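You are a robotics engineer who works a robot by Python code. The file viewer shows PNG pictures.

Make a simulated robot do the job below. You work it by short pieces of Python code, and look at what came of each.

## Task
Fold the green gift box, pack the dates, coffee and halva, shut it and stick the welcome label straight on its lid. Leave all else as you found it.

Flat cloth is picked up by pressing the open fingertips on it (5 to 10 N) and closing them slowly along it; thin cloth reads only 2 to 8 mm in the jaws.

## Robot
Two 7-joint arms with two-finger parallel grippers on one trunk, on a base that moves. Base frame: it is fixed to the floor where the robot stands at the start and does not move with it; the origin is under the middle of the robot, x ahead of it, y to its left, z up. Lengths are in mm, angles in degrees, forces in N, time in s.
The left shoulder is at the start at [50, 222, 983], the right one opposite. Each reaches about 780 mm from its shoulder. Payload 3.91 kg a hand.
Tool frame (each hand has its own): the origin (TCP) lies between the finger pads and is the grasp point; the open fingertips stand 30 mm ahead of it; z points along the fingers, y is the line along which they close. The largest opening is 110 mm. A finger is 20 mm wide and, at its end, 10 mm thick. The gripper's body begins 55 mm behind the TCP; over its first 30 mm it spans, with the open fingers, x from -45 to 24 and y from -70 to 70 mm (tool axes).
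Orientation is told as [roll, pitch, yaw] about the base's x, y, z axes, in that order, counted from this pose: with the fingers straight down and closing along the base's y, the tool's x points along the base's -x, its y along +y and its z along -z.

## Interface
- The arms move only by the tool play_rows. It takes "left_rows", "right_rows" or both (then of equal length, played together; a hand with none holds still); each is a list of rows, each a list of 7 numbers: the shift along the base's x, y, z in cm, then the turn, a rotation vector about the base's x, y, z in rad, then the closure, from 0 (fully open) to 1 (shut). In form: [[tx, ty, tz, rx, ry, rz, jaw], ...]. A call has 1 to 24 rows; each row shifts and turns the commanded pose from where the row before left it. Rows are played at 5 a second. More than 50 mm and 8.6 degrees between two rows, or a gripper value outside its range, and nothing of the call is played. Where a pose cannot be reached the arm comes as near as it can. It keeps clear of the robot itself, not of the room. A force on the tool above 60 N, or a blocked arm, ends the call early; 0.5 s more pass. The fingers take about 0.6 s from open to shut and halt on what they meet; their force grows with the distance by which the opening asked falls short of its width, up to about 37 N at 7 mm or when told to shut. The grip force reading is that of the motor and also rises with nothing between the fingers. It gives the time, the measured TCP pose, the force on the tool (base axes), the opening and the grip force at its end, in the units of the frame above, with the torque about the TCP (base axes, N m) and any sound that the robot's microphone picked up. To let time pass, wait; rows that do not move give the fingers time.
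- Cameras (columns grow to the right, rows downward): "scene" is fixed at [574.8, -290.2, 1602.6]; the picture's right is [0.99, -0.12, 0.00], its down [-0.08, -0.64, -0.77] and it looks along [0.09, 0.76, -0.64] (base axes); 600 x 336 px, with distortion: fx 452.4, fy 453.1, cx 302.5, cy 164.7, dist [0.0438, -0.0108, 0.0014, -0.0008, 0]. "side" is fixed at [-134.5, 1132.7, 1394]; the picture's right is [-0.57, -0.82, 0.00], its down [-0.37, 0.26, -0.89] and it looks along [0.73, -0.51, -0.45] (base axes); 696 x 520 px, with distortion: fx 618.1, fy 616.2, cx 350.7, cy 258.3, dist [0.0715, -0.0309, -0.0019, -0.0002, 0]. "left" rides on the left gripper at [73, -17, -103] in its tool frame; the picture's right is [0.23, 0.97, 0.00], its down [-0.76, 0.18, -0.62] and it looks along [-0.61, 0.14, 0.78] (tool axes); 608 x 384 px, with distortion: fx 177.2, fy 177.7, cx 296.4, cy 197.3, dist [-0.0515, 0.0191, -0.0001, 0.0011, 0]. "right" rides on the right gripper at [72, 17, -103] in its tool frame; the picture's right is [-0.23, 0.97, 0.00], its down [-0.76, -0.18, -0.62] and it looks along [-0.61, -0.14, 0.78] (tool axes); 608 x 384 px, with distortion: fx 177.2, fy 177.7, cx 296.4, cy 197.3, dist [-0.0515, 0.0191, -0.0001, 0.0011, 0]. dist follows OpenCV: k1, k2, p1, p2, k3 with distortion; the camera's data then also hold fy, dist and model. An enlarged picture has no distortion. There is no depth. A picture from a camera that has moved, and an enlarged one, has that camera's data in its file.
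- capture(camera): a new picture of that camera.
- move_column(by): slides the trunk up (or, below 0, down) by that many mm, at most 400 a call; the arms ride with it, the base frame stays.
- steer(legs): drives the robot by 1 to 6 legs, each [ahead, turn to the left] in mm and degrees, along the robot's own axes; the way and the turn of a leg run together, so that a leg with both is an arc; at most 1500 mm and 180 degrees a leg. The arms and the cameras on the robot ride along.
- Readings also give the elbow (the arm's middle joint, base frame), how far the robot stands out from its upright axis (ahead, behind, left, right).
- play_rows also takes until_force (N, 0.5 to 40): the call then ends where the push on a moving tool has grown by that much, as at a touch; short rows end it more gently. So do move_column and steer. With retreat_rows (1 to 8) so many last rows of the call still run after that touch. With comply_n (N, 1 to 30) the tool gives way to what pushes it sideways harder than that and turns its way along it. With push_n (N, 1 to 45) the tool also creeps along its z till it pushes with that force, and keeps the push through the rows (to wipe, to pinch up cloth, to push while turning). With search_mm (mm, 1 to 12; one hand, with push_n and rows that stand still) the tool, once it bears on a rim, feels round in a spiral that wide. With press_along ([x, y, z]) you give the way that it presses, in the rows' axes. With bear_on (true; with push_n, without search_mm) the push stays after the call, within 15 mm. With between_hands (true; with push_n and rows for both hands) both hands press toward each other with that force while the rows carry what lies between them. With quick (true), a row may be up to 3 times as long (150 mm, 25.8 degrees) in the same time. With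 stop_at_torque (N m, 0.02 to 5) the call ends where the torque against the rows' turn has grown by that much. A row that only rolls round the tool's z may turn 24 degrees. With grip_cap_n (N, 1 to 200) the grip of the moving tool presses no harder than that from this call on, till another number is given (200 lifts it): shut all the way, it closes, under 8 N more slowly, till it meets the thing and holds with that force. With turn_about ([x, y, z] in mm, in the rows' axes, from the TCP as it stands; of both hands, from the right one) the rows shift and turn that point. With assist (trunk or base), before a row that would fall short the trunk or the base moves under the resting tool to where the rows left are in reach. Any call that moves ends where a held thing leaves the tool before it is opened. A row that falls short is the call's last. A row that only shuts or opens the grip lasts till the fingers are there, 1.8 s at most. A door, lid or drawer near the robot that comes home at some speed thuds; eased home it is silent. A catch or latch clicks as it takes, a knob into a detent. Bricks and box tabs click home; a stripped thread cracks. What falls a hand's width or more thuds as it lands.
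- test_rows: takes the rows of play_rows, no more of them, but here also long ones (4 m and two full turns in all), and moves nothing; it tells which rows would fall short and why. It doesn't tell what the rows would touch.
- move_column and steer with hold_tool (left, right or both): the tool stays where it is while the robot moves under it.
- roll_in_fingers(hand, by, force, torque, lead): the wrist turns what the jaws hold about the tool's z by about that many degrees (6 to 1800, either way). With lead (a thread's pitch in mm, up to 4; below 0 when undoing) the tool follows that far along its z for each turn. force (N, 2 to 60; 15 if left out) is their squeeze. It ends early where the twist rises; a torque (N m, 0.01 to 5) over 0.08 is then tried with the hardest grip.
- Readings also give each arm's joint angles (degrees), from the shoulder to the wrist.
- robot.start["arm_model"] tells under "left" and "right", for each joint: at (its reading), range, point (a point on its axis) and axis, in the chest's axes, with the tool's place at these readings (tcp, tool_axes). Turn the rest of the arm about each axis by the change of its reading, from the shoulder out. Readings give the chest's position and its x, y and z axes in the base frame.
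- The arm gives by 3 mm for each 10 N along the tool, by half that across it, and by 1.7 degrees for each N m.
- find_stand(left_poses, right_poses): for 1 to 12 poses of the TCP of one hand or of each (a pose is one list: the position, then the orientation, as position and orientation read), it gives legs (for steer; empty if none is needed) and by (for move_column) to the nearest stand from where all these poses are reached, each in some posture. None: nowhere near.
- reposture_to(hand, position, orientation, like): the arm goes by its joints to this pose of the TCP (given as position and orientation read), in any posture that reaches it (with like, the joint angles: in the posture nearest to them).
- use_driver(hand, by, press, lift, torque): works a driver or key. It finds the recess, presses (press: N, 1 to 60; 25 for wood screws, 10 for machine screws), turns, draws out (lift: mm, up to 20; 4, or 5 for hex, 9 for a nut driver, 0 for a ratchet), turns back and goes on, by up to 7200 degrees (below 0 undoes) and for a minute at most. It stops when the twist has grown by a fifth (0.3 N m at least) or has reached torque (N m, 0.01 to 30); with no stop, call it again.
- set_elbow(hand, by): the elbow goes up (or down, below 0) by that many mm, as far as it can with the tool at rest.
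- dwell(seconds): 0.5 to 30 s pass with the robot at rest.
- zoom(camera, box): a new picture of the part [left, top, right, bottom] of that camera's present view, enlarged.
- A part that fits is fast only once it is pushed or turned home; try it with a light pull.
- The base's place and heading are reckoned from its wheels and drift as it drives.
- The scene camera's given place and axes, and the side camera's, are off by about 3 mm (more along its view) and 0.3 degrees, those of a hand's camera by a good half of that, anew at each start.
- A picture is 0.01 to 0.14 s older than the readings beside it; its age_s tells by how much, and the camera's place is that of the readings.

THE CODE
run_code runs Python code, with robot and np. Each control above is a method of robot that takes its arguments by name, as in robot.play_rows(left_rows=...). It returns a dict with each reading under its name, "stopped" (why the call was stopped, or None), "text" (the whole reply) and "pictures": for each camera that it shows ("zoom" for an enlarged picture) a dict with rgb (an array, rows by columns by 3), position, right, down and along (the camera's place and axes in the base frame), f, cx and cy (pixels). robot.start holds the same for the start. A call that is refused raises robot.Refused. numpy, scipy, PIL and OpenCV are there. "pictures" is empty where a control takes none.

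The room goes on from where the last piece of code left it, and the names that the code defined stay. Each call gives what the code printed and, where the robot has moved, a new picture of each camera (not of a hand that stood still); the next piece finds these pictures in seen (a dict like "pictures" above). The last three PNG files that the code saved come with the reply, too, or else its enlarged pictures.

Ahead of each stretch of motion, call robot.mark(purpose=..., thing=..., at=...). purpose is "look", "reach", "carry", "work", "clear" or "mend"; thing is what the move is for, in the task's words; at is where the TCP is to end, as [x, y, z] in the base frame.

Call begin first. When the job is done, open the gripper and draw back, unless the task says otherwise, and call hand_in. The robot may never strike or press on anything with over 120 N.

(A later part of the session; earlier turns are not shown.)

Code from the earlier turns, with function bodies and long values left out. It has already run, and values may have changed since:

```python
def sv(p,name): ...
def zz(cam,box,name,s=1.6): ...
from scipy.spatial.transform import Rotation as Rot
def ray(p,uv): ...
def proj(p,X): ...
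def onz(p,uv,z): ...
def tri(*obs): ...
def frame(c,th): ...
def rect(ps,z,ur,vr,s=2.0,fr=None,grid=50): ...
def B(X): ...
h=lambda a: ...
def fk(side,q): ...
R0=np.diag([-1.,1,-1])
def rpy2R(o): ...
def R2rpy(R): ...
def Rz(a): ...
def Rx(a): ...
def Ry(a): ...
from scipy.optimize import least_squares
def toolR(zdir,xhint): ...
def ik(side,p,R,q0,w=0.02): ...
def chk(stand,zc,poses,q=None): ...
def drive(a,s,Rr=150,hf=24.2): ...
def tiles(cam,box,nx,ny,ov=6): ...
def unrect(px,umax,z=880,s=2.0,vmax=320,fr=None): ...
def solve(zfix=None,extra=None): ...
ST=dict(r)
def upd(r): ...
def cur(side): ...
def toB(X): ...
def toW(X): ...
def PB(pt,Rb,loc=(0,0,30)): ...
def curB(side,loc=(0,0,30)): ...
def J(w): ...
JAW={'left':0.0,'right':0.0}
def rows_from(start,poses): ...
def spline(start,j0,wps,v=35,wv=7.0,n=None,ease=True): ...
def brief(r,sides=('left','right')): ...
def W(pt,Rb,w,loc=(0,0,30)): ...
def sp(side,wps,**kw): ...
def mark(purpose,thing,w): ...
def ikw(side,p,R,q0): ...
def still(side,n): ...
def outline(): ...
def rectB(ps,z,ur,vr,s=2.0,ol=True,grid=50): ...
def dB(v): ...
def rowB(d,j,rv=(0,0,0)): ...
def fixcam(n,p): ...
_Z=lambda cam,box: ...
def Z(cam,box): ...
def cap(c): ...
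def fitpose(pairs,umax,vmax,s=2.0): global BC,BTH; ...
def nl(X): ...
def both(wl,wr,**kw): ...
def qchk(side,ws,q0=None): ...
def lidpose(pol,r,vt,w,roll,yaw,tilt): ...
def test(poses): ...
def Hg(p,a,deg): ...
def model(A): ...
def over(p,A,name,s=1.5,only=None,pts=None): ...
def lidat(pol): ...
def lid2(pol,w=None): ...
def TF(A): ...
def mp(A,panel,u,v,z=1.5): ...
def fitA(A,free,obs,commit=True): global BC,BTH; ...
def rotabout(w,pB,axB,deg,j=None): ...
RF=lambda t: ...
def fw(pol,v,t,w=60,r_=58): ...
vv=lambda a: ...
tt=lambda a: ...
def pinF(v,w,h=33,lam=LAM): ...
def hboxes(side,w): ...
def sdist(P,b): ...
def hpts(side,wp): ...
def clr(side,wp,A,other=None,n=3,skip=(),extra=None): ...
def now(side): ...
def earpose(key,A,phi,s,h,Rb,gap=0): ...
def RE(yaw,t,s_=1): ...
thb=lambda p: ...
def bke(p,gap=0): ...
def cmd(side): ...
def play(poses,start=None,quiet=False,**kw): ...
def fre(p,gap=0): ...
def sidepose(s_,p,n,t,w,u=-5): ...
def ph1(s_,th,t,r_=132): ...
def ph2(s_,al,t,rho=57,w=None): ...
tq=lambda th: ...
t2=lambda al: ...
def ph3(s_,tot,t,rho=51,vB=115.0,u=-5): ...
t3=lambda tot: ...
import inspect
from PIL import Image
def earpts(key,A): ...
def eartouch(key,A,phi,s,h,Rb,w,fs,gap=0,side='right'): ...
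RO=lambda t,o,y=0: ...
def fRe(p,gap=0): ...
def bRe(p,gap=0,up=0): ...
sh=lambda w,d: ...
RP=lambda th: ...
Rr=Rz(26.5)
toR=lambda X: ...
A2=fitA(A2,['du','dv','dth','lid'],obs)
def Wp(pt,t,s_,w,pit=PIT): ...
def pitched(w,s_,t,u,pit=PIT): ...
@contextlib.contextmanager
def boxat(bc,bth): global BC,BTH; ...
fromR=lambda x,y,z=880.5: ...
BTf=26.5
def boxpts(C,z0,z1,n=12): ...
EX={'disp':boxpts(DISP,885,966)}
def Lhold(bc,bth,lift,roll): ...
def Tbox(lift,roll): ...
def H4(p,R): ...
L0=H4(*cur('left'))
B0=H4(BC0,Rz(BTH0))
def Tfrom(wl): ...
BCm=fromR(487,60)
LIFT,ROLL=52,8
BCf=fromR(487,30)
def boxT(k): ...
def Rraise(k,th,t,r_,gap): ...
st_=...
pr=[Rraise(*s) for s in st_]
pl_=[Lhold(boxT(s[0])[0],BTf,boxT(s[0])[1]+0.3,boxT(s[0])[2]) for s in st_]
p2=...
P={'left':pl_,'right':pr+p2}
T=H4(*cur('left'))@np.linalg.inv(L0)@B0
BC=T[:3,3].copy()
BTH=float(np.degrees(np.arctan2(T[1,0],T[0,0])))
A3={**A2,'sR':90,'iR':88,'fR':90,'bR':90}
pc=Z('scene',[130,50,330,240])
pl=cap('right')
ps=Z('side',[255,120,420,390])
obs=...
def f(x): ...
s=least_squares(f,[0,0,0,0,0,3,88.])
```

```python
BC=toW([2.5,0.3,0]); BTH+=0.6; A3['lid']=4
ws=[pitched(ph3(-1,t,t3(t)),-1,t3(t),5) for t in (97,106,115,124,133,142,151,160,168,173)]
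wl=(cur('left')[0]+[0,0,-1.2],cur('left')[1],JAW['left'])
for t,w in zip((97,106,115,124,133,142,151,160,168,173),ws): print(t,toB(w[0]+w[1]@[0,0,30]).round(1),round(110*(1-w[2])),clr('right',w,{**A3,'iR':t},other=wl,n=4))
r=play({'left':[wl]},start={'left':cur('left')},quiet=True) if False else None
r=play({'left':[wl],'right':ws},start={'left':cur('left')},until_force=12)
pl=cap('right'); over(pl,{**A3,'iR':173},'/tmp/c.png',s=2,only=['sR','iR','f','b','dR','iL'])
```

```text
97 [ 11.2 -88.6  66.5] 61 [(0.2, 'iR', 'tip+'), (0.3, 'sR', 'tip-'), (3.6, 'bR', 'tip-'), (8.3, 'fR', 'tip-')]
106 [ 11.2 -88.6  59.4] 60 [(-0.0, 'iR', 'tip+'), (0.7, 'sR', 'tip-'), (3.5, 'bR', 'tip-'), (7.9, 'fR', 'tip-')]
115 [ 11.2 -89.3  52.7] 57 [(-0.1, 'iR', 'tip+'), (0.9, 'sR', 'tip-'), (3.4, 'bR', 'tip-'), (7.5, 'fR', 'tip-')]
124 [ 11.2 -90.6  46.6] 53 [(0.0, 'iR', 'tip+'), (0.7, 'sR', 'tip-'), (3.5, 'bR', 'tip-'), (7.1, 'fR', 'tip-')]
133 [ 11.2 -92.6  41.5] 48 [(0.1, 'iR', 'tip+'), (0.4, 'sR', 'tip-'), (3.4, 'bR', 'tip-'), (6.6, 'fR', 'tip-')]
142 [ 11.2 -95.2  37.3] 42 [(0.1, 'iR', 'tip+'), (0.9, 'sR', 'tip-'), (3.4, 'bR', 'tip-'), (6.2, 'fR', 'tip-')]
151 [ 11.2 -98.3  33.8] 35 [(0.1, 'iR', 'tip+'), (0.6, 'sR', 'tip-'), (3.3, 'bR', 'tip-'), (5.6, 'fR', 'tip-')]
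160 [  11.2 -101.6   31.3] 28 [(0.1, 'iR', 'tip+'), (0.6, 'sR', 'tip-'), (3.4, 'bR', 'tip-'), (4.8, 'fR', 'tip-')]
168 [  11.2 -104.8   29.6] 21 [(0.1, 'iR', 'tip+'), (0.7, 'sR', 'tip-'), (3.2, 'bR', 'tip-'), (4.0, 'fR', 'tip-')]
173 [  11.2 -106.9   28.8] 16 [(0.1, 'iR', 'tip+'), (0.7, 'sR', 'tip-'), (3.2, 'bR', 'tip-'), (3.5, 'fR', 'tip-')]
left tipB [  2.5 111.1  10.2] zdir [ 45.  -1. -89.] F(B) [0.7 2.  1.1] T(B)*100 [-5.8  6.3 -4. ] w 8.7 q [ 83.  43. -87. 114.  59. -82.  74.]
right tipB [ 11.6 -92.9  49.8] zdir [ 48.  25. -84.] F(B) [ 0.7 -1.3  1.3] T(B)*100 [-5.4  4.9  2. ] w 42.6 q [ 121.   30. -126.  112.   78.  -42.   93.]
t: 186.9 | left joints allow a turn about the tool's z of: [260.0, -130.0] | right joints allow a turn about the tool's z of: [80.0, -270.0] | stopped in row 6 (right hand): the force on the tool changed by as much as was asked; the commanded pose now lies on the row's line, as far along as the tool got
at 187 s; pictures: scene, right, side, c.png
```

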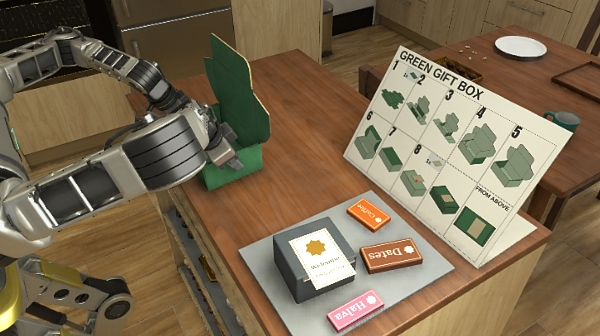

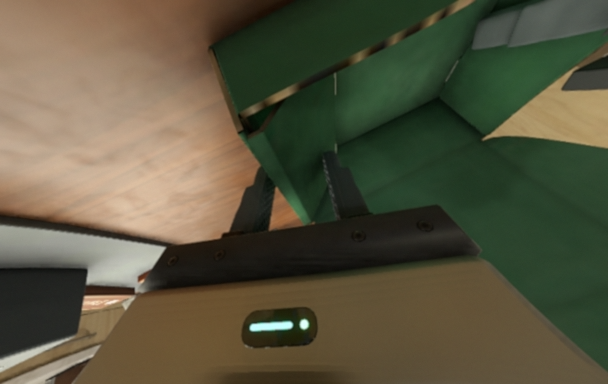

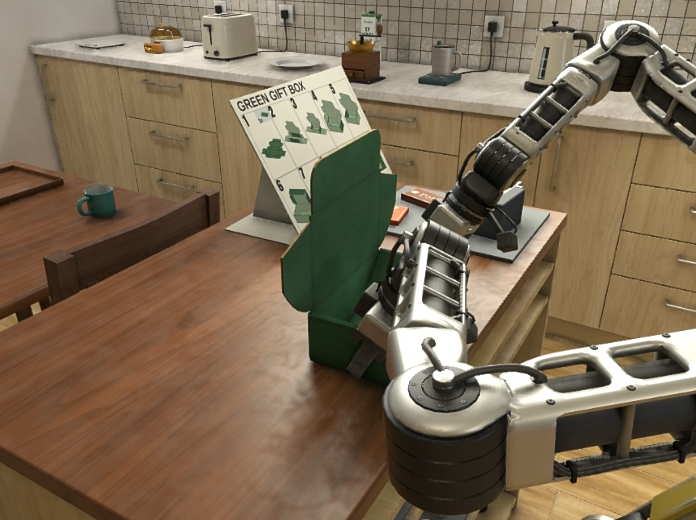

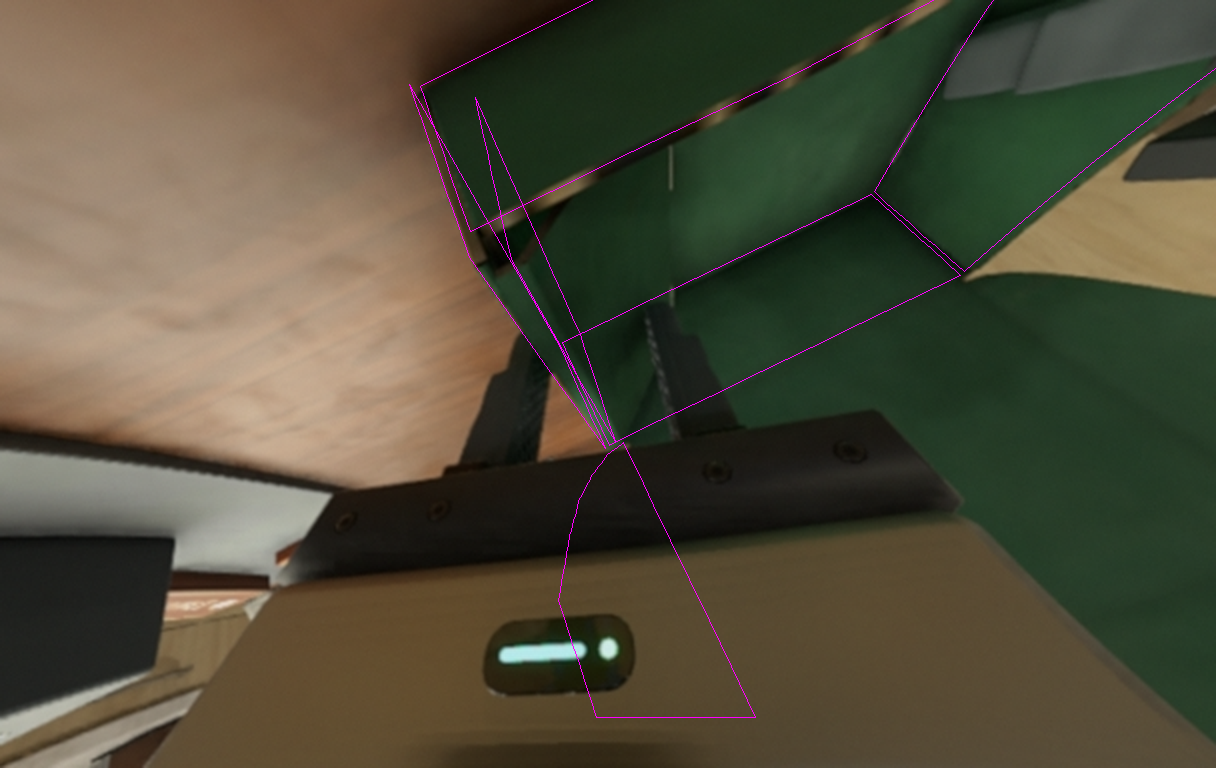

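```python
zz('right',[205,70,345,240],'/tmp/a.png',s=1.8)
zz('scene',[195,125,280,200],'/tmp/b.png',s=1.8)
print(clr('right',now('right'),{**A3,'iR':130},other=now('left'),n=6))
print(r['text'])
```

```text
[(-1.5, 'sR', 'tip-'), (0.8, 'bR', 'tip-'), (1.5, 'iR', 'tip+'), (5.0, 'fR', 'tip-'), (34.2, 'base', 'tip-'), (36.2, 'table', '')]
t: 186.9
left_position: [406.7, 723.2, 917.5]
left_orientation: [-0.4, -26.9, 26.9]
left_contact_force: [-0.3, 2.1, 1.1]
left_ft_torque: [-0.08, 0.03, -0.04]
left_width: 8.7
left_grip_force: 35.8
left_joint angles: [83.1, 42.6, -86.6, 114.3, 59.1, -82.4, 73.5]
left_elbow: [113.2, 877.3, 1084.0]
right_position: [509.4, 537.8, 955.5]
right_orientation: [18.9, -27.2, 17.8]
right_contact_force: [1.2, -0.8, 1.3]
right_ft_torque: [-0.07, 0.02, 0.02]
right_width: 42.6
right_grip_force: 3.3
right_joint angles: [120.7, 29.8, -126.0, 111.9, 77.8, -42.4, 92.9]
right_elbow: [456.5, 193.0, 1236.7]
left joints allow a turn about the tool's z of: [260.0, -130.0]
right joints allow a turn about the tool's z of: [80.0, -270.0]
trunk travel left (down, up): [-352.0, 130.0]
robot x, y, heading: [42.1, 383.1, 26.5]
stands out: [510.0, 293.0, 469.0, 426.0]
chest position: [43.1, 384.4, 1110.4]
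chest axes: [[0.8948, 0.4465, 0.0], [-0.4465, 0.8948, -0.0002], [-0.0001, 0.0002, 1.0]]
stops so far: 1
stopped in row 6 (right hand): the force on the tool changed by as much as was asked; the commanded pose now lies on the row's line, as far along as the tool got
at 187 s; pictures: a.png, b.png
```

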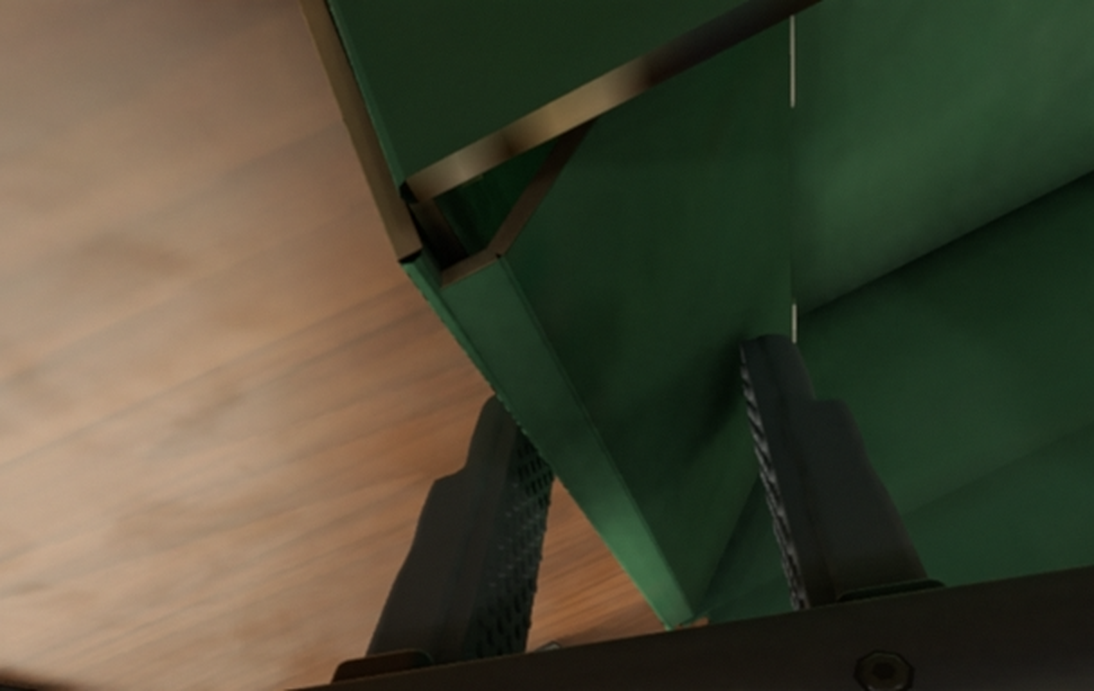

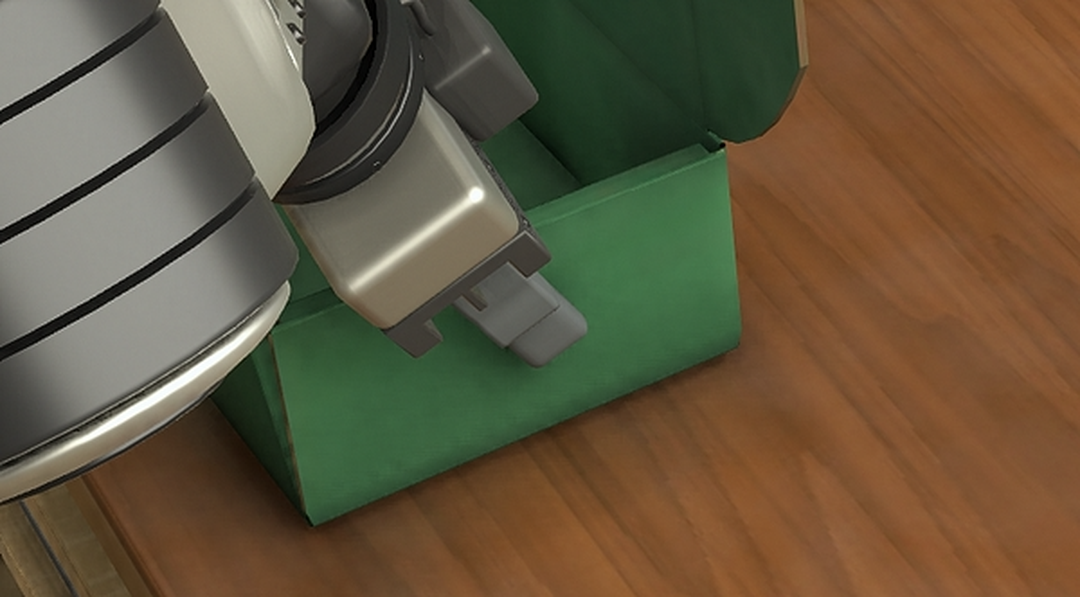

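```python
tt=(130,140,150,159,167,173)
ws=[pitched(ph3(-1,t,t3(t),vB=118.0),-1,t3(t),5) for t in tt]
js=[J(47)]+[(a[2]+b[2])/2 for a,b in zip(ws[:-1],ws[1:])]
ws=[(w[0],w[1],j) for w,j in zip(ws,js)]
ws+=[W((11.5,-109.2,z),RP(28),w) for z,w in ((25,16.5),(21,12.5))]
print([round(110*(1-w[2]),1) for w in ws])
r=play({'right':ws},until_force=14); brief(r,('left',))
zz('right',[205,70,345,240],'/tmp/a.png',s=1.8)
```

```text
[47.0, 49.8, 42.6, 35.2, 28.0, 22.0, 16.5, 12.5]
right tipB [  11.  -105.6   30.4] zdir [ 47.   4. -88.] F(B) [-1.2 -2.3  2.3] T(B)*100 [22.3 -6.8  4. ] w 17.8 q [ 120.   22. -127.  109.   80.  -53.   90.]
t: 189.3 | right joints allow a turn about the tool's z of: [90.0, -260.0] | stopped in row 8 (right hand): the force on the tool changed by as much as was asked; the commanded pose now lies on the row's line, as far along as the tool got
left tipB [  0.6 109.6   8.9] zdir [ 45.   0. -89.] F(B) [-0.2  1.  -1.2] T(B)*100 [ 0.5 18.8  9. ] w 8.7 q [ 83.  42. -87. 114.  60. -83.  74.]
t: 189.3 | right joints allow a turn about the tool's z of: [90.0, -260.0] | stopped in row 8 (right hand): the force on the tool changed by as much as was asked; the commanded pose now lies on the row's line, as far along as the tool got
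at 189 s; pictures: scene, right, side, a.png
```

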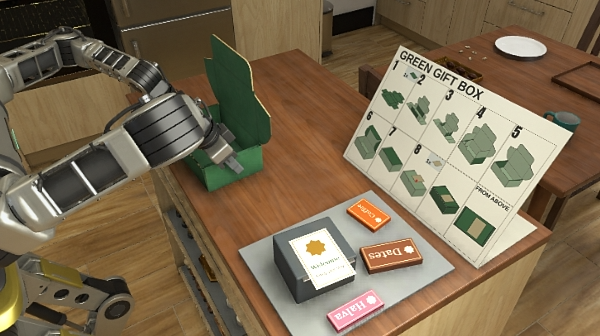

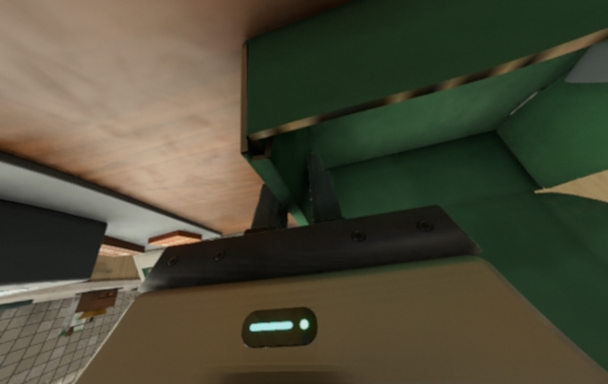

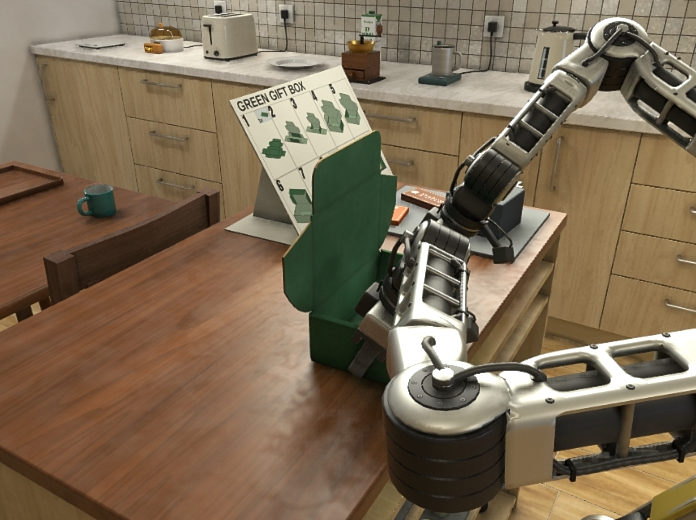

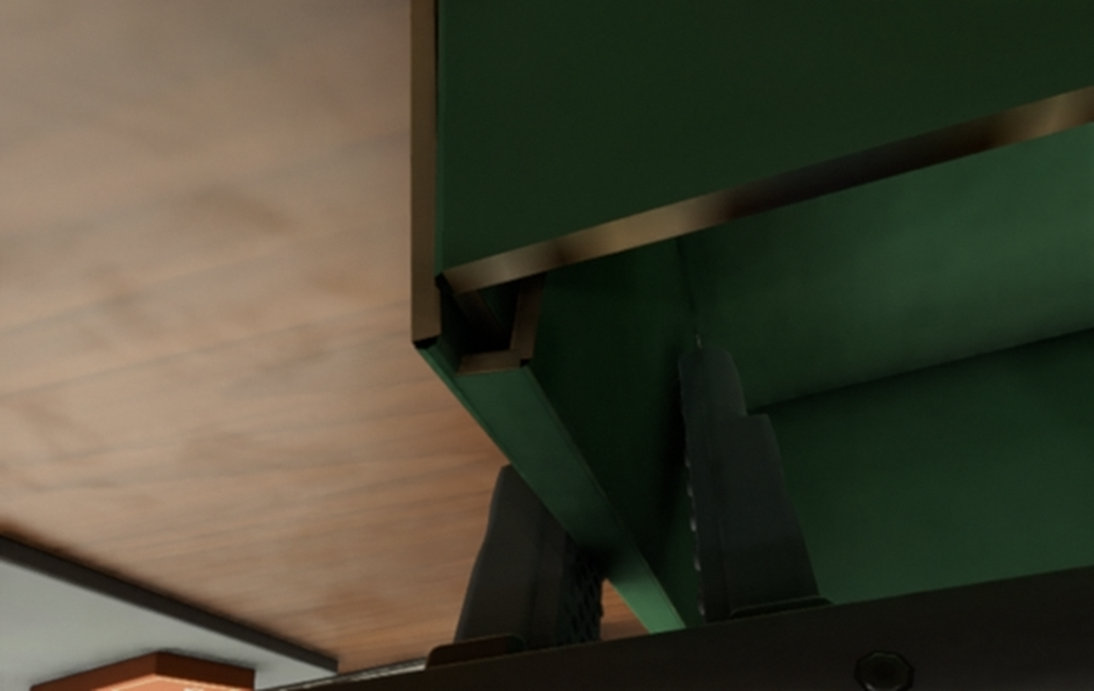

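```python
ws=[W((11.5,v,30),Rx(t)@RP(28),w) for v,t,w in((-107.6,1,17.5),(-108.8,0,13),(-109.3,0,8.5),(-109.3,0,4),(-109.3,0,4))]
r=play({'right':ws}); brief(r,('left',)); print(ST['right_grip_force'])
zz('right',[205,70,345,240],'/tmp/a.png',s=1.8)
```

```text
right tipB [  12.4 -108.5   32. ] zdir [ 47.  -0. -88.] F(B) [-0.6 -1.5 -0.1] T(B)*100 [7.2 5.3 6. ] w 9.0 q [ 121.   21. -127.  108.   80.  -55.   89.]
t: 190.9 | left_mean force: [-0.7, 1.12, 1.74] | right_mean force: [0.22, -1.1, 0.1] | right joints allow a turn about the tool's z of: [90.0, -260.0]
left tipB [  2.1 109.9   8.3] zdir [ 45.  -0. -89.] F(B) [-0.5  1.6  1.6] T(B)*100 [-0.4 19.2 -4. ] w 8.7 q [ 83.  42. -87. 114.  60. -83.  73.]
t: 190.9 | left_mean force: [-0.7, 1.12, 1.74] | right_mean force: [0.22, -1.1, 0.1] | right joints allow a turn about the tool's z of: [90.0, -260.0]
23.7
at 191 s; pictures: scene, right, side, a.png
```

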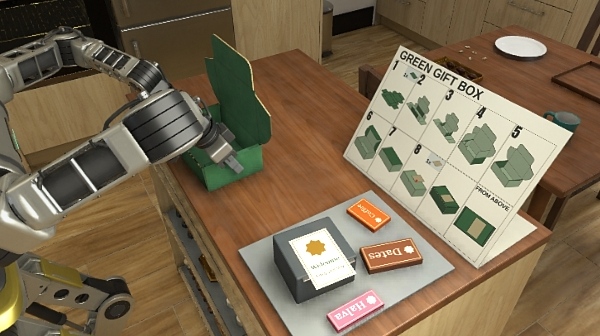

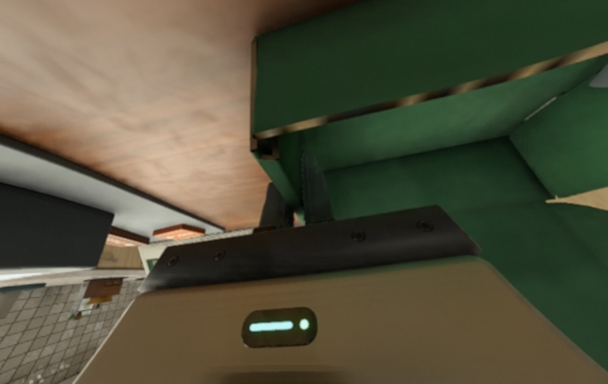

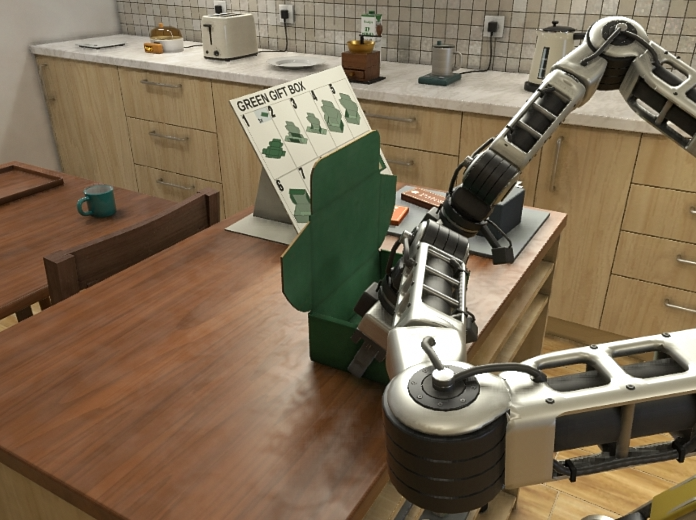

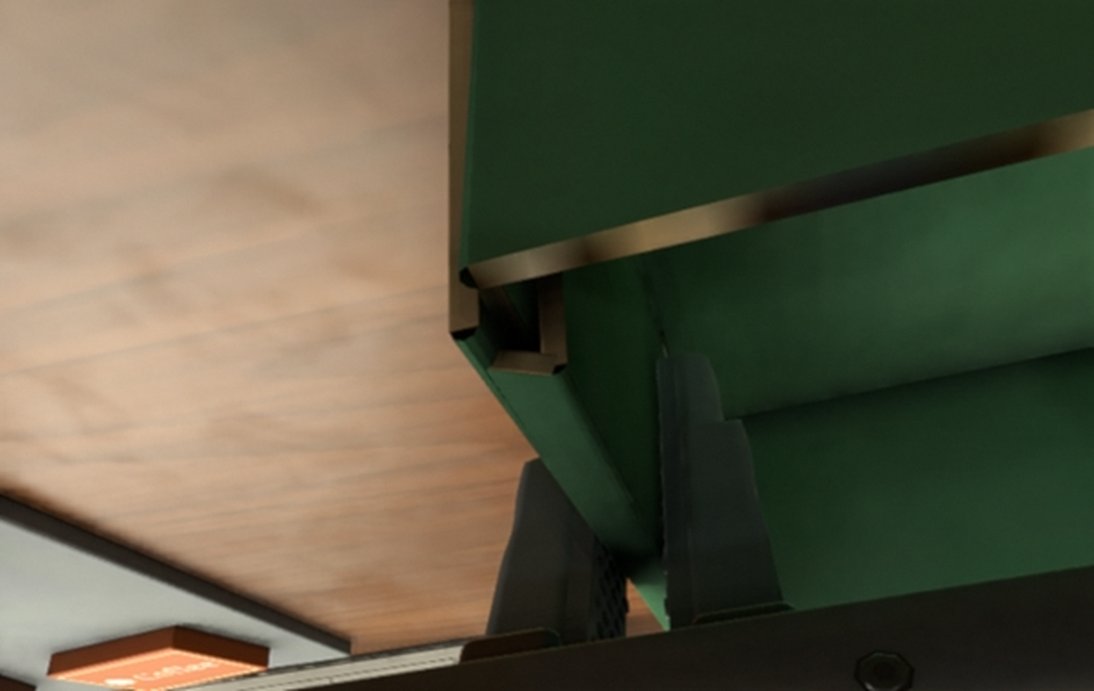

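```python
ws=[W((11.5,-109,z),RP(28),8.3) for z in (31,26,20.5,16,12,8,4.5,1,-2,-4.5,-4.5)]
r=play({'right':ws}); brief(r,('left',)); print(ST['right_grip_force']); stR=ws[-1][:2]
zz('right',[225,130,345,240],'/tmp/a.png',s=1.8)
```

```text
right tipB [  10.7 -109.3    9.1] zdir [ 46.  -0. -89.] F(B) [-1.2 -5.3 30.3] T(B)*100 [-14.5 100.2   3. ] w 9.8 q [ 116.   22. -125.  108.   76.  -56.   90.]
t: 193.3 | right joints allow a turn about the tool's z of: [90.0, -270.0] | heard: click, click
left tipB [  1.8 111.    9.1] zdir [ 45.  -0. -89.] F(B) [1.1 3.4 0.7] T(B)*100 [ 9.5 23.2  7. ] w 8.7 q [ 83.  42. -87. 114.  60. -83.  74.]
t: 193.3 | right joints allow a turn about the tool's z of: [90.0, -270.0] | heard: click, click
5.6
at 193 s; pictures: scene, right, side, a.png
```

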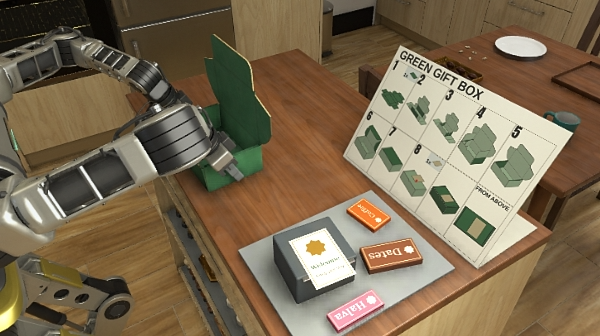

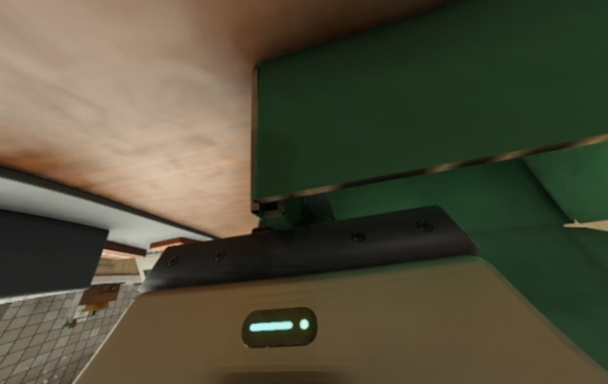

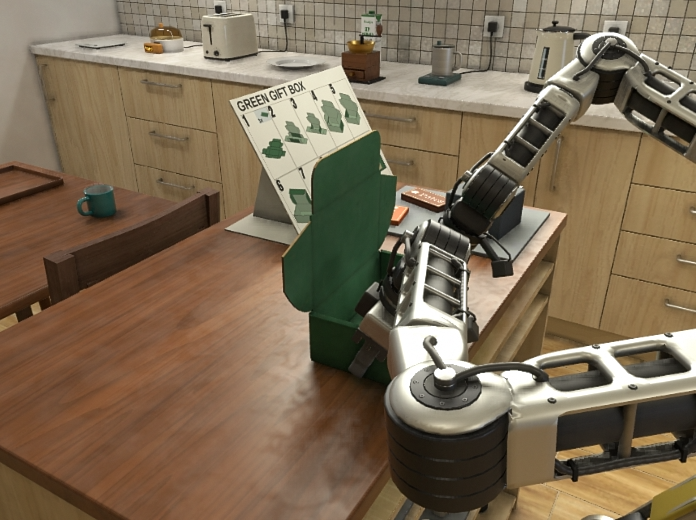

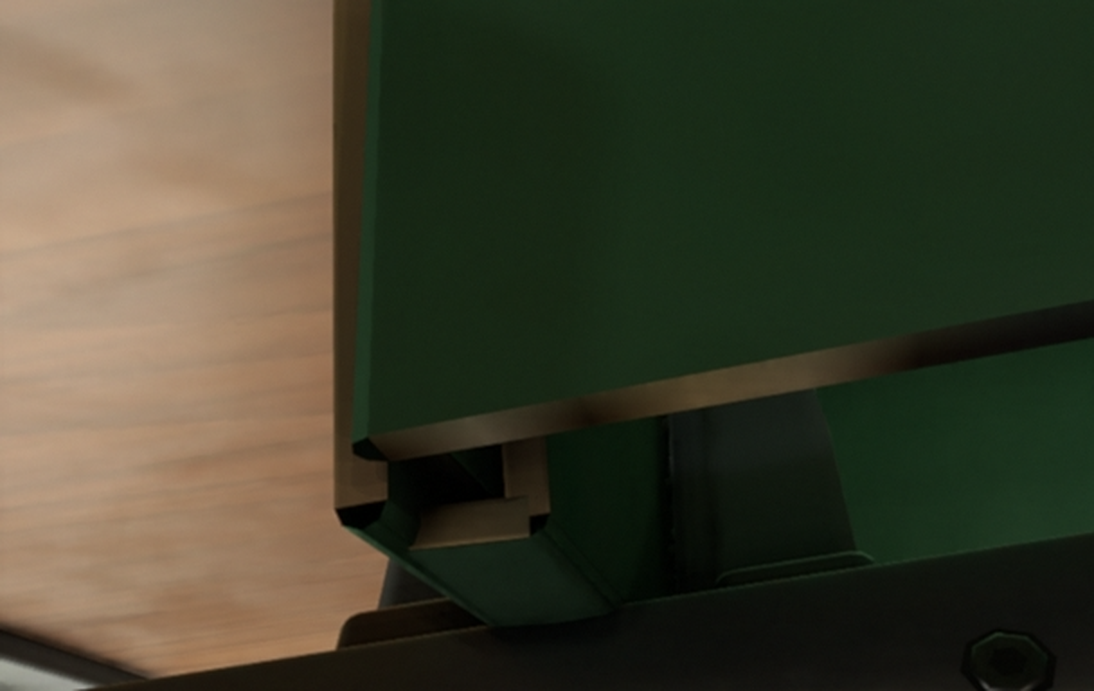

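```python
def sv(p,name,s):
    im=Image.fromarray(p['rgb'].astype(np.uint8)); im.resize((int(im.width*s),int(im.height*s)),Image.LANCZOS).save(name)
pA=Z('scene',[335,190,435,280]); sv(pA,'/tmp/a.png',2)
pB_=Z('scene',[275,220,395,336]); sv(pB_,'/tmp/b.png',2.4)
pS=Z('side',[385,175,465,235]); sv(pS,'/tmp/c.png',1.5)
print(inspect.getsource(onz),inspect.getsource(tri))
```

```text
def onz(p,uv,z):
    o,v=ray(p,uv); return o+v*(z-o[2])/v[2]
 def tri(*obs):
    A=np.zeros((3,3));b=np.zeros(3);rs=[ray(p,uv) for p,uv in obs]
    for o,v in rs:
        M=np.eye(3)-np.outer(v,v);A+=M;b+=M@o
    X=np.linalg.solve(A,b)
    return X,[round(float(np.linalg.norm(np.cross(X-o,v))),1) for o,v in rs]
at 193 s; pictures: a.png, b.png, c.png
```

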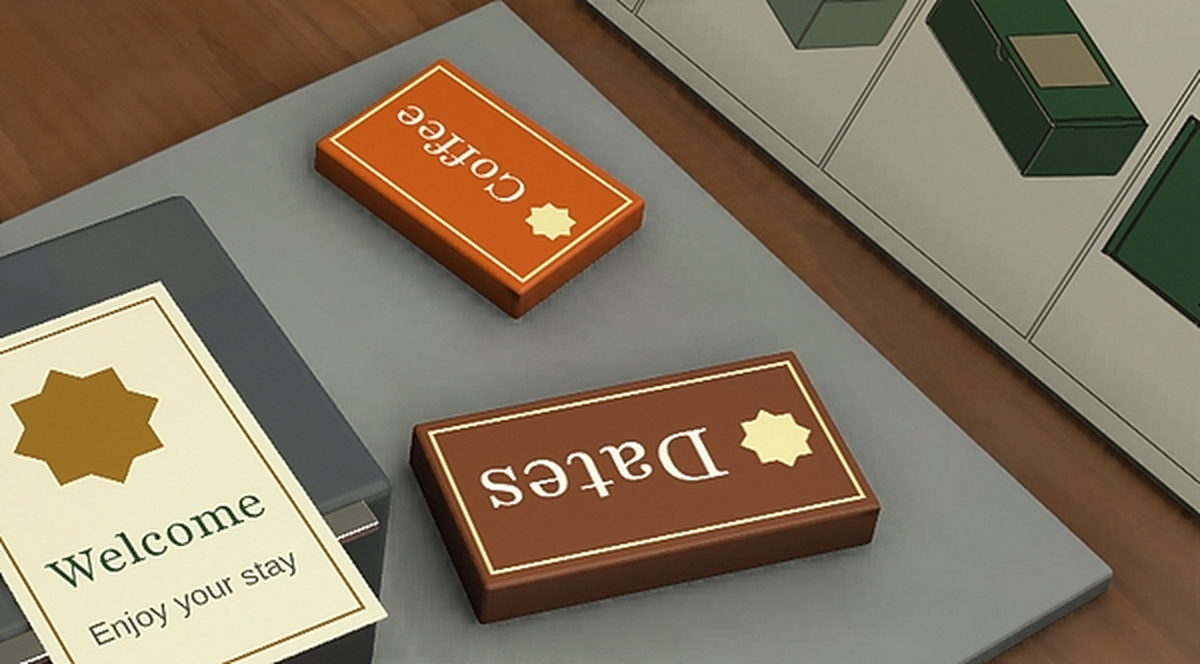

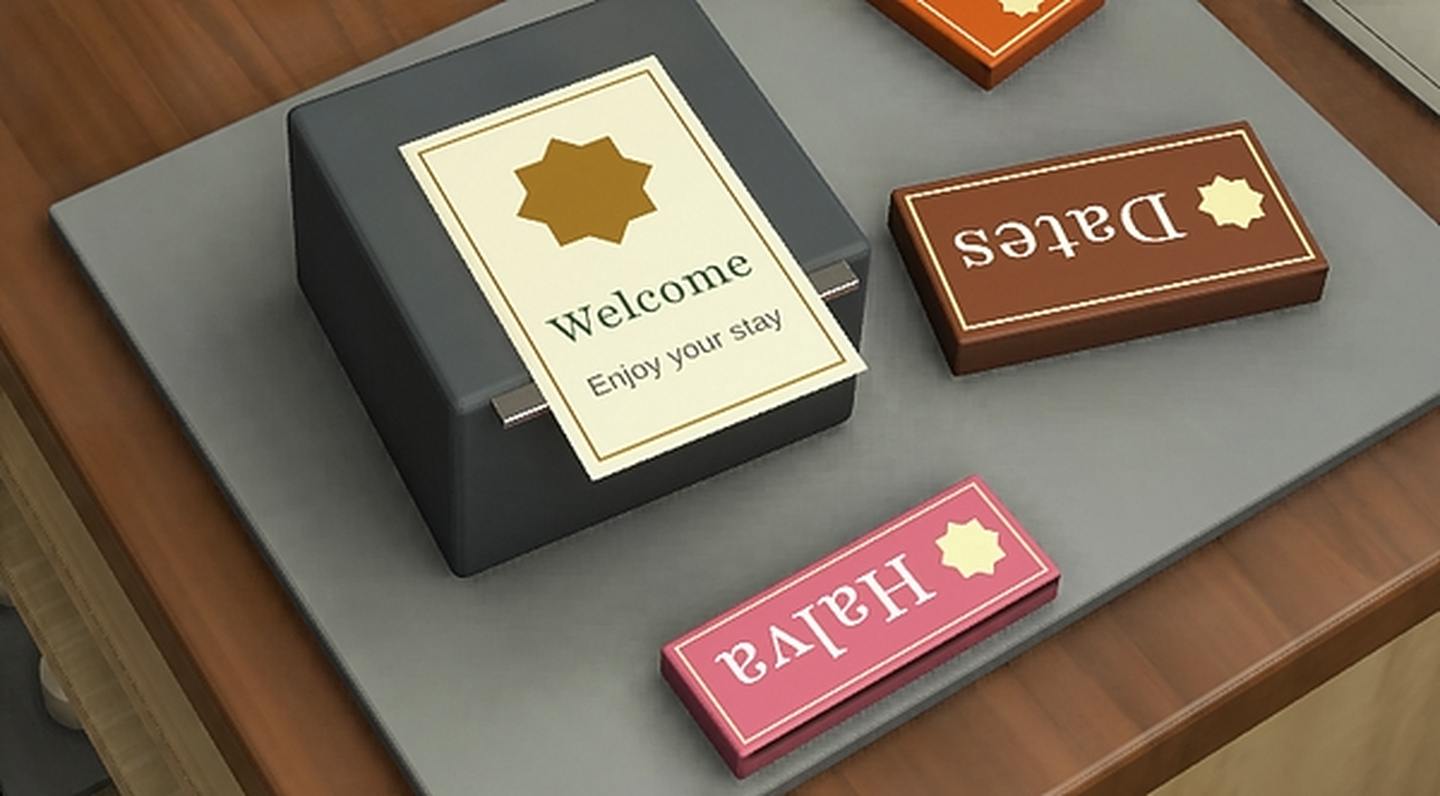

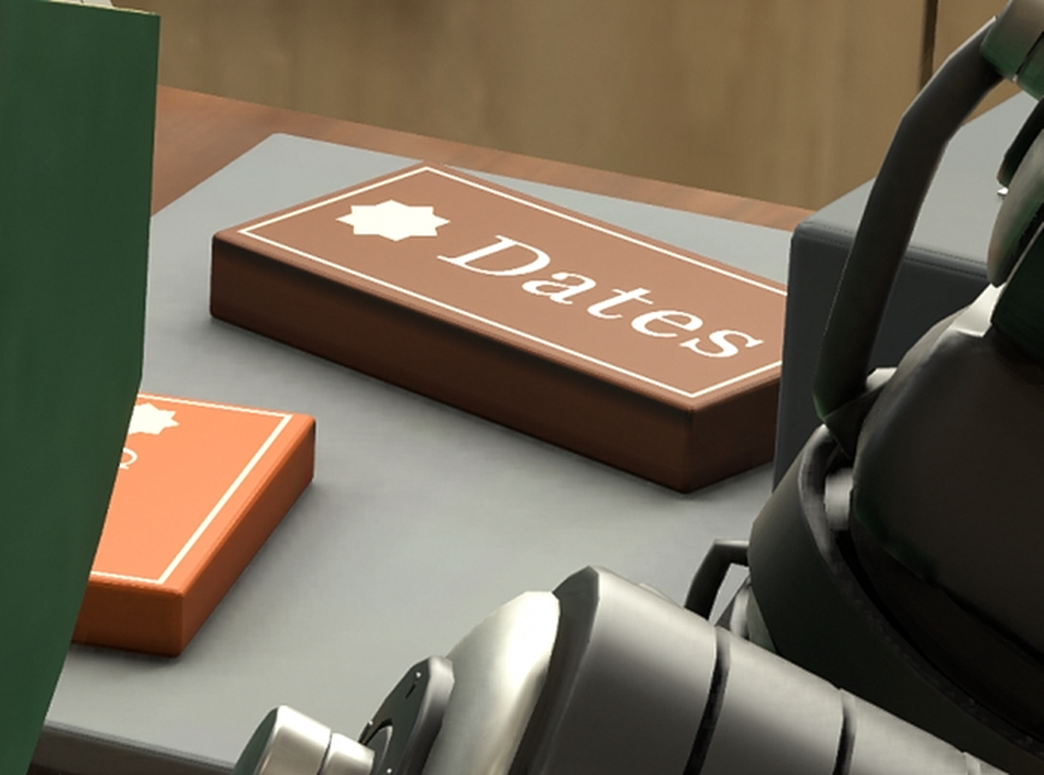

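```python
px=lambda a,s:(np.array(a,float)+0.5)/s-0.5
for n,a,b in [('d TR',(790,360),(323,232)),('d BR',(866,496),(430,166)),('d TL',(428,434),(693,395)),('c B',(522,283),(291,415)),('c L',(331,141),(162,582)),('mat',(1112,572),(276,134))]:
    print(n,tri((pA,px(a,2)),(pS,px(b,1.5))))
def rectfit(p,s,pts,z):
    P=np.array([onz(p,px(a,s),z) for a in pts]); c=P.mean(0); e1=(P[1]-P[0]+P[2]-P[3])/2; e2=(P[3]-P[0]+P[2]-P[1])/2
    print('centre',c.round(1),'R',toR(c).round(0),'len',np.linalg.norm(e1).round(1),np.linalg.norm(e2).round(1),'head',np.degrees(np.arctan2(e1[1],e1[0])).round(1),np.degrees(np.arctan2(e2[1],e2[0])).round(1)); return P
for z in (903,):
    print('dates'); rectfit(pA,2,[(428,434),(790,360),(866,496),(491,574)],z); rectfit(pA,2,[(412,425),(793,350),(881,505),(485,589)],z)
    print('bottom edge',[tri((pA,px((485,589),2)),(pA,px((485,589),2)+0.01))[1] if False else onz(pA,px(a,2),zz_).round(1) for a,zz_ in(((485,589),903),((481,624),886))])
print('coffee'); rectfit(pA,2,[(331,141),(522,283),(632,201),(440,67)],899); rectfit(pA,2,[(315,144),(519,295),(646,200),(441,58)],899)
print('halva'); rectfit(pB_,2.4,[(675,653),(973,484),(1048,570),(745,742)],901); rectfit(pB_,2.4,[(660,651),(975,474),(1061,573),(743,756)],901)
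print([onz(pB_,px(a,2.4),z).round(1) for a,z in(((743,756),901),((740,779),886))])
print('label'); rectfit(pB_,2.4,[(398,148),(654,54),(868,369),(592,481)],965)
print([onz(pB_,px(a,2.4),z).round(1) for a,z in(((505,428),964),((859,287),964),((458,410),963),((868,248),963),((458,578),886),((290,110),963))])
```

```text
d TR (array([858.9, 270.7, 910.1]), [5.9, 5.9])
d BR (array([870.6, 230.9, 906.5]), [0.6, 0.6])
d TL (array([762.6, 266.8, 906.1]), [0.0, 0.0])
c B (array([802.1, 319.8, 902. ]), [0.0, 0.0])
c L (array([760.4, 381.5, 901.9]), [0.1, 0.1])
mat (array([933.9, 211.9, 889.3]), [0.2, 0.2])
dates
centre [818.1 251.9 903. ] R [ 636. -464.  903.] len 104.5 47.8 head 6.8 -83.4
centre [817.8 251.7 903. ] R [ 636. -464.  903.] len 110.0 55.3 head 6.7 -83.3
bottom edge [array([766.4, 217.7, 903. ]), array([767.4, 219.4, 886. ])]
coffee
centre [801.7 366.8 899. ] R [ 673. -354.  899.] len 74.7 47.4 head -55.8 34.3
centre [801.3 366.5 899. ] R [ 672. -354.  899.] len 79.5 54.8 head -55.6 34.4
halva
centre [723.3 141.6 901. ] R [ 502. -520.  901.] len 94.1 29.9 head 24.0 -64.7
centre [723.2 141.4 901. ] R [ 502. -520.  901.] len 99.2 34.8 head 24.1 -64.7
[array([685.5, 105.7, 901. ]), array([686. , 108.3, 886. ])]
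label
centre [671.7 210.6 965. ] R [ 486. -435.  965.] len 76.3 114.9 head 18.2 -72.2
[array([634.5, 162.5, 964. ]), array([728.9, 193.4, 964. ]), array([623.9, 170. , 963. ]), array([734.1, 206.1, 963. ]), array([623.6, 173.7, 886. ]), array([590.5, 271.8, 963. ])]
at 193 s; pictures: none, as the robot has not moved
```

```python
def Rtool(head,down,cam):
    "tool z: heading/dip; closing axis in the vertical plane; cam=+1 camera to the tool's left, -1 to its right"
    z=np.array([np.cos(np.radians(head))*np.cos(np.radians(down)),np.sin(np.radians(head))*np.cos(np.radians(down)),-np.sin(np.radians(down))])
    x=cam*np.array([-np.sin(np.radians(head)),np.cos(np.radians(head)),0]); return np.c_[x,np.cross(z,x),z]
def pose6(w): return [float(a) for a in np.r_[w[0],R2rpy(w[1])]]
def WT(tip,R,w): return (np.array(tip,float)-R[:,2]*30,R,J(w))
fw_=Rr@np.array([1.,0,0])
LABC=np.array([671.7,210.6,965.]); LD=np.array([np.cos(np.radians(-72)),np.sin(np.radians(-72)),0])
park=WT(fromR(330,330,1060),Rz(26.5)@Ry(-20)@R0,40)
def tst(ws,d):
    ws=[(w[0]-fw_*d,w[1],w[2]) for w in ws]
    rows={'right_rows':rows_from(cur('right'),ws),'left_rows':rows_from(cur('left'),[park]*len(ws))}
    print(d,robot.test_rows(**rows)['text'][:420].replace('\n',' | ')); qchk('right',ws[1:])
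up=W((0,-109,150),RP(28),30)
for offs,cam in((20,-1),(20,1)):
    Rp=Rtool(108-offs,0,cam); Rl=Rtool(BTH-offs,6,cam)
    pick=WT(LABC+LD*40,Rp,20); place=WT(toW((-40,-19.5,88)),Rl,0)
    mid=WT(fromR(480,-300,1080),Rtool(50,20,cam),0)
    for d in(0,65):
        print('offs',offs,'cam',cam); tst([up,mid,pick],d); tst([up,mid,place],d)
```

```text
offs 20 cam -1
0 right hand would fall short: row 3 (row 3: joint 1 at its end (1 is at the shoulder); short by 31.0 mm and 6.0 degrees; another posture of the arm reaches the last pose; with assist the robot looks for a place from which the rows are in reach)
[ 120.   96. -109.  128.   78.  -33.  -72.] 0.1 elbowB [-449. -548.  217.]
[ 170.  124. -147.   78.  136.  -77. -169.] 77.5 elbowB [-452. -502.   70.]
0 right hand would fall short: row 3 (row 3: joint 4 at its end (1 is at the shoulder); short by 256.0 mm and 32.0 degrees; another posture of the arm reaches the last pose; with assist the robot looks for a place from which the rows are in reach)
[ 120.   96. -109.  128.   78.  -33.  -72.] 0.1 elbowB [-449. -548.  217.]
[ 110.  -19. -126.  107.   49. -115.   57.] 0.1 elbowB [-176. -139.  313.]
offs 20 cam -1
65 right hand would fall short: row 2, 3 (row 2: joint 4 at its end (1 is at the shoulder); short by 132.0 mm and 63.0 degrees; another posture of the arm reaches the last pose; with assist the robot looks for a place from which the rows are in reach)
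[ 121.  110. -103.  139.   84.  -39.  -78.] 0.1 elbowB [-509. -537.  183.]
[ 170.  123. -147.   72.  140.  -89. -172.] 33.2 elbowB [-451. -505.   74.]
65 right hand would fall short: row 2, 3 (row 2: joint 4 at its end (1 is at the shoulder); short by 132.0 mm and 63.0 degrees; another posture of the arm reaches the last pose; with assist the robot looks for a place from which the rows are in reach)
[ 121.  110. -103.  139.   84.  -39.  -78.] 0.1 elbowB [-509. -537.  183.]
[  29.   -7.  -79.  114.  -67. -115.  -32.] 0.0 elbowB [-296. -198.  -26.]
offs 20 cam 1
0 right hand would fall short: row 3 (row 3: joint 1 at its end (1 is at the shoulder); short by 29.0 mm and 5.0 degrees; another posture of the arm reaches the last pose; with assist the robot looks for a place from which the rows are in reach)
[ 124.   96. -112.  128.   78.  -33.  108.] 0.0 elbowB [-448. -548.  215.]
[ 142.  101. -147.   78.  164.  -67.   -4.] 78.0 elbowB [-457. -544.  181.]
0 right hand would fall short: row 3 (row 3: joint 4, 7 at its end (1 is at the shoulder); short by 255.0 mm and 32.0 degrees; another posture of the arm reaches the last pose; with assist the robot looks for a place from which the rows are in reach)
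[ 124.   96. -112.  128.   78.  -33.  108.] 0.0 elbowB [-448. -548.  215.]
[  42.   -3.  -78.  107.  -49. -115.  158.] 0.0 elbowB [-238. -216.   13.]
offs 20 cam 1
65 every row is in reach
[ 125.  110. -107.  139.   83.  -41.  102.] 0.0 elbowB [-507. -536.  176.]
[ 144.  107. -147.   74.  164.  -79.   -7.] 40.4 elbowB [-473. -538.  155.]
65 right hand would fall short: row 3 (row 3: joint 4 at its end (1 is at the shoulder); short by 337.0 mm and 43.0 degrees; another posture of the arm reaches the last pose; with assist the robot looks for a place from which the rows are in reach)
[ 125.  110. -107.  139.   83.  -41.  102.] 0.0 elbowB [-507. -536.  176.]
[  29.   -7.  -79.  114.  -67. -115.  148.] 0.0 elbowB [-296. -198.  -26.]
at 193 s; pictures: scene, side
```

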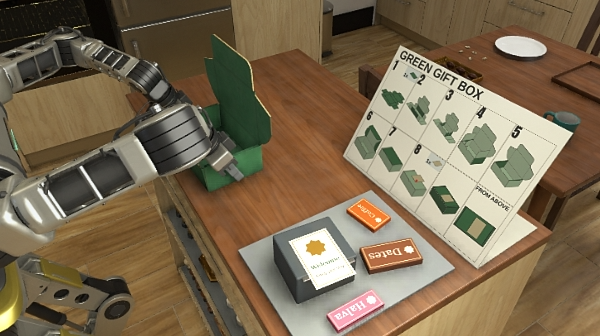

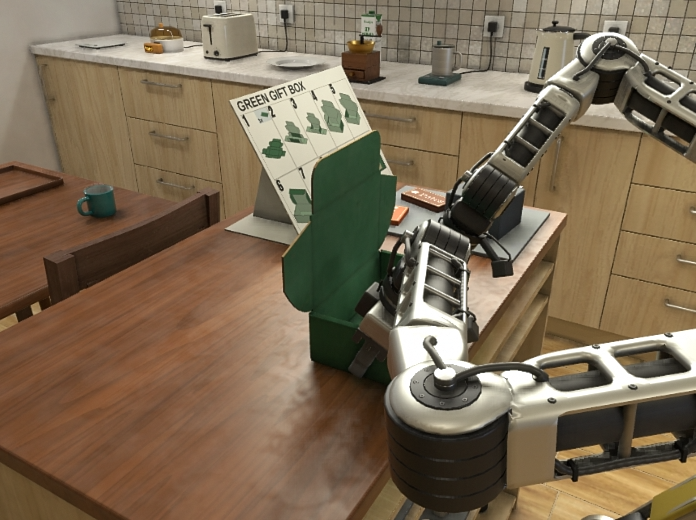

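```python
A4={'b':86.5,'f':86,'lid':3.5,'sL':90,'sR':90,'iL':180,'iR':180,'fL':90,'fR':90,'bL':90,'bR':90}
def flapW(s_,phi,lid,w,beta=11,r_=88,d=49,back=0,A=None):
    "pinch of a dust flap from above; the pose rides with the flap"
    A={**(A or A4),'lid':lid,'dL':phi,'dR':phi}; T=TF(A)['dL' if s_>0 else 'dR']; b=np.radians(beta)
    z=np.array([-np.cos(b),-s_*np.sin(b),0]); x=np.array([-np.sin(b),s_*np.cos(b),0]); Rf=np.c_[x,np.cross(z,x),z]
    p=np.array([144.7+r_,s_*(102.3+d),1.5])-z*back
    return W((T@np.r_[p,1])[:3],T[:3,:3]@Rf,w)
for s_,sd in((1,'left'),(-1,'right')):
    for phi,lid in((0,3.5),(50,3.5),(98,3.5),(98,25),(94,50)):
        w=flapW(s_,phi,lid,2); print(sd,phi,lid,toB(w[0]+30*w[1][:,2]).round(),w[1][:,0]@dB((1,0,0)),clr(sd,w,{**A4,'lid':lid,'dL':phi,'dR':phi},n=3,skip=('dL','dR')))
def shiftw(w,d): return (w[0]-fw_*d,w[1],w[2])
for bx,by,yaw in((590,30,0),(600,20,15),(610,10,22)):
    with boxat(fromR(bx,by),26.5+yaw):
        Lp=[shiftw(flapW(1,a,b,2),65) for a,b in((0,3.5),(98,3.5),(94,50))]; Rp_=[shiftw(flapW(-1,a,b,2),65) for a,b in((0,3.5),(98,3.5),(94,50))]
        pl=[shiftw(WT(toW((-40,-19.5,88)),Rtool(BTH-22,6,c),0),65) for c in(1,)]
    r_=robot.find_stand(left_poses=[pose6(w) for w in Lp],right_poses=[pose6(w) for w in Rp_]); print(bx,by,yaw,'flaps',r_['text'][:150].replace('\n',' | '))
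    r_=robot.find_stand(right_poses=[pose6(w) for w in pl]); print('   place',r_['text'][:150].replace('\n',' | '))
    for q0 in([60,40,-90,110,0,-60,100],[100,30,-110,110,60,-80,150]): print('   ',np.round(ikw('right',pl[0][0],pl[0][1],q0)[0]))
```

```text
left 0 3.5 [ 76. 151. 162.] 1.2365589943637247e-17 [(28.6, 'tuck', 'bulge'), (37.7, 'lid', 'tip+'), (91.6, 'sL', 'tip-')]
left 50 3.5 [ 39. 134. 162.] -0.7519700490946164 [(26.9, 'tuck', 'bulge'), (37.7, 'lid', 'tip+'), (85.3, 'sL', 'tip-')]
left 98 3.5 [ 28.  95. 162.] -0.9720740551769451 [(18.8, 'tuck', 'bulge'), (35.8, 'lid', 'tip-'), (83.3, 'iL', 'tip+')]
left 98 25 [ -1.  95. 138.] -0.8345030474406234 [(18.8, 'tuck', 'bulge'), (35.8, 'lid', 'tip-'), (55.4, 'iL', 'tip+')]
left 94 50 [-21.  99.  99.] -0.5356536186834427 [(13.5, 'iL', 'tip+'), (13.8, 'sL', 'tip+'), (17.6, 'fL', 'tip+')]
right 0 3.5 [  76. -151.  162.] -1.2365589943637247e-17 [(28.6, 'tuck', 'bulge'), (37.7, 'lid', 'tip+'), (91.6, 'sR', 'tip+')]
right 50 3.5 [  39. -134.  162.] -0.7519700490946164 [(26.9, 'tuck', 'bulge'), (37.7, 'lid', 'tip+'), (85.3, 'sR', 'tip+')]
right 98 3.5 [ 28. -95. 162.] -0.9720740551769452 [(18.8, 'tuck', 'bulge'), (35.8, 'lid', 'tip+'), (83.3, 'iR', 'tip-')]
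right 98 25 [ -1. -95. 138.] -0.8345030474406234 [(18.8, 'tuck', 'bulge'), (35.8, 'lid', 'tip+'), (55.4, 'iR', 'tip-')]
right 94 50 [-21. -99.  99.] -0.5356536186834427 [(13.5, 'iR', 'tip-'), (13.8, 'sR', 'tip-'), (17.6, 'fR', 'tip-')]
590 30 0 flaps legs: [[0.0, 63.4], [167.7, 0.0], [0.0, -78.4]] | by: 100.0
   place legs: [] | by: 0.0
    [  36.   -7.  -67.  100.  -56. -104.  154.]
    [  49.   -3.  -79.  100.  -41. -115.  164.]
600 20 15 flaps legs: None | by: None
   place legs: [] | by: 0.0
    [ 35.   7. -65. 113. -44. -91. 152.]
    [  58.   13.  -85.  113.  -26. -105.  172.]
610 10 22 flaps legs: None | by: None
   place legs: [] | by: 0.0
    [ 35.  14. -62. 118. -37. -82. 152.]
    [ 58.  21. -84. 118. -24. -94. 172.]
at 193 s; pictures: scene, side
```

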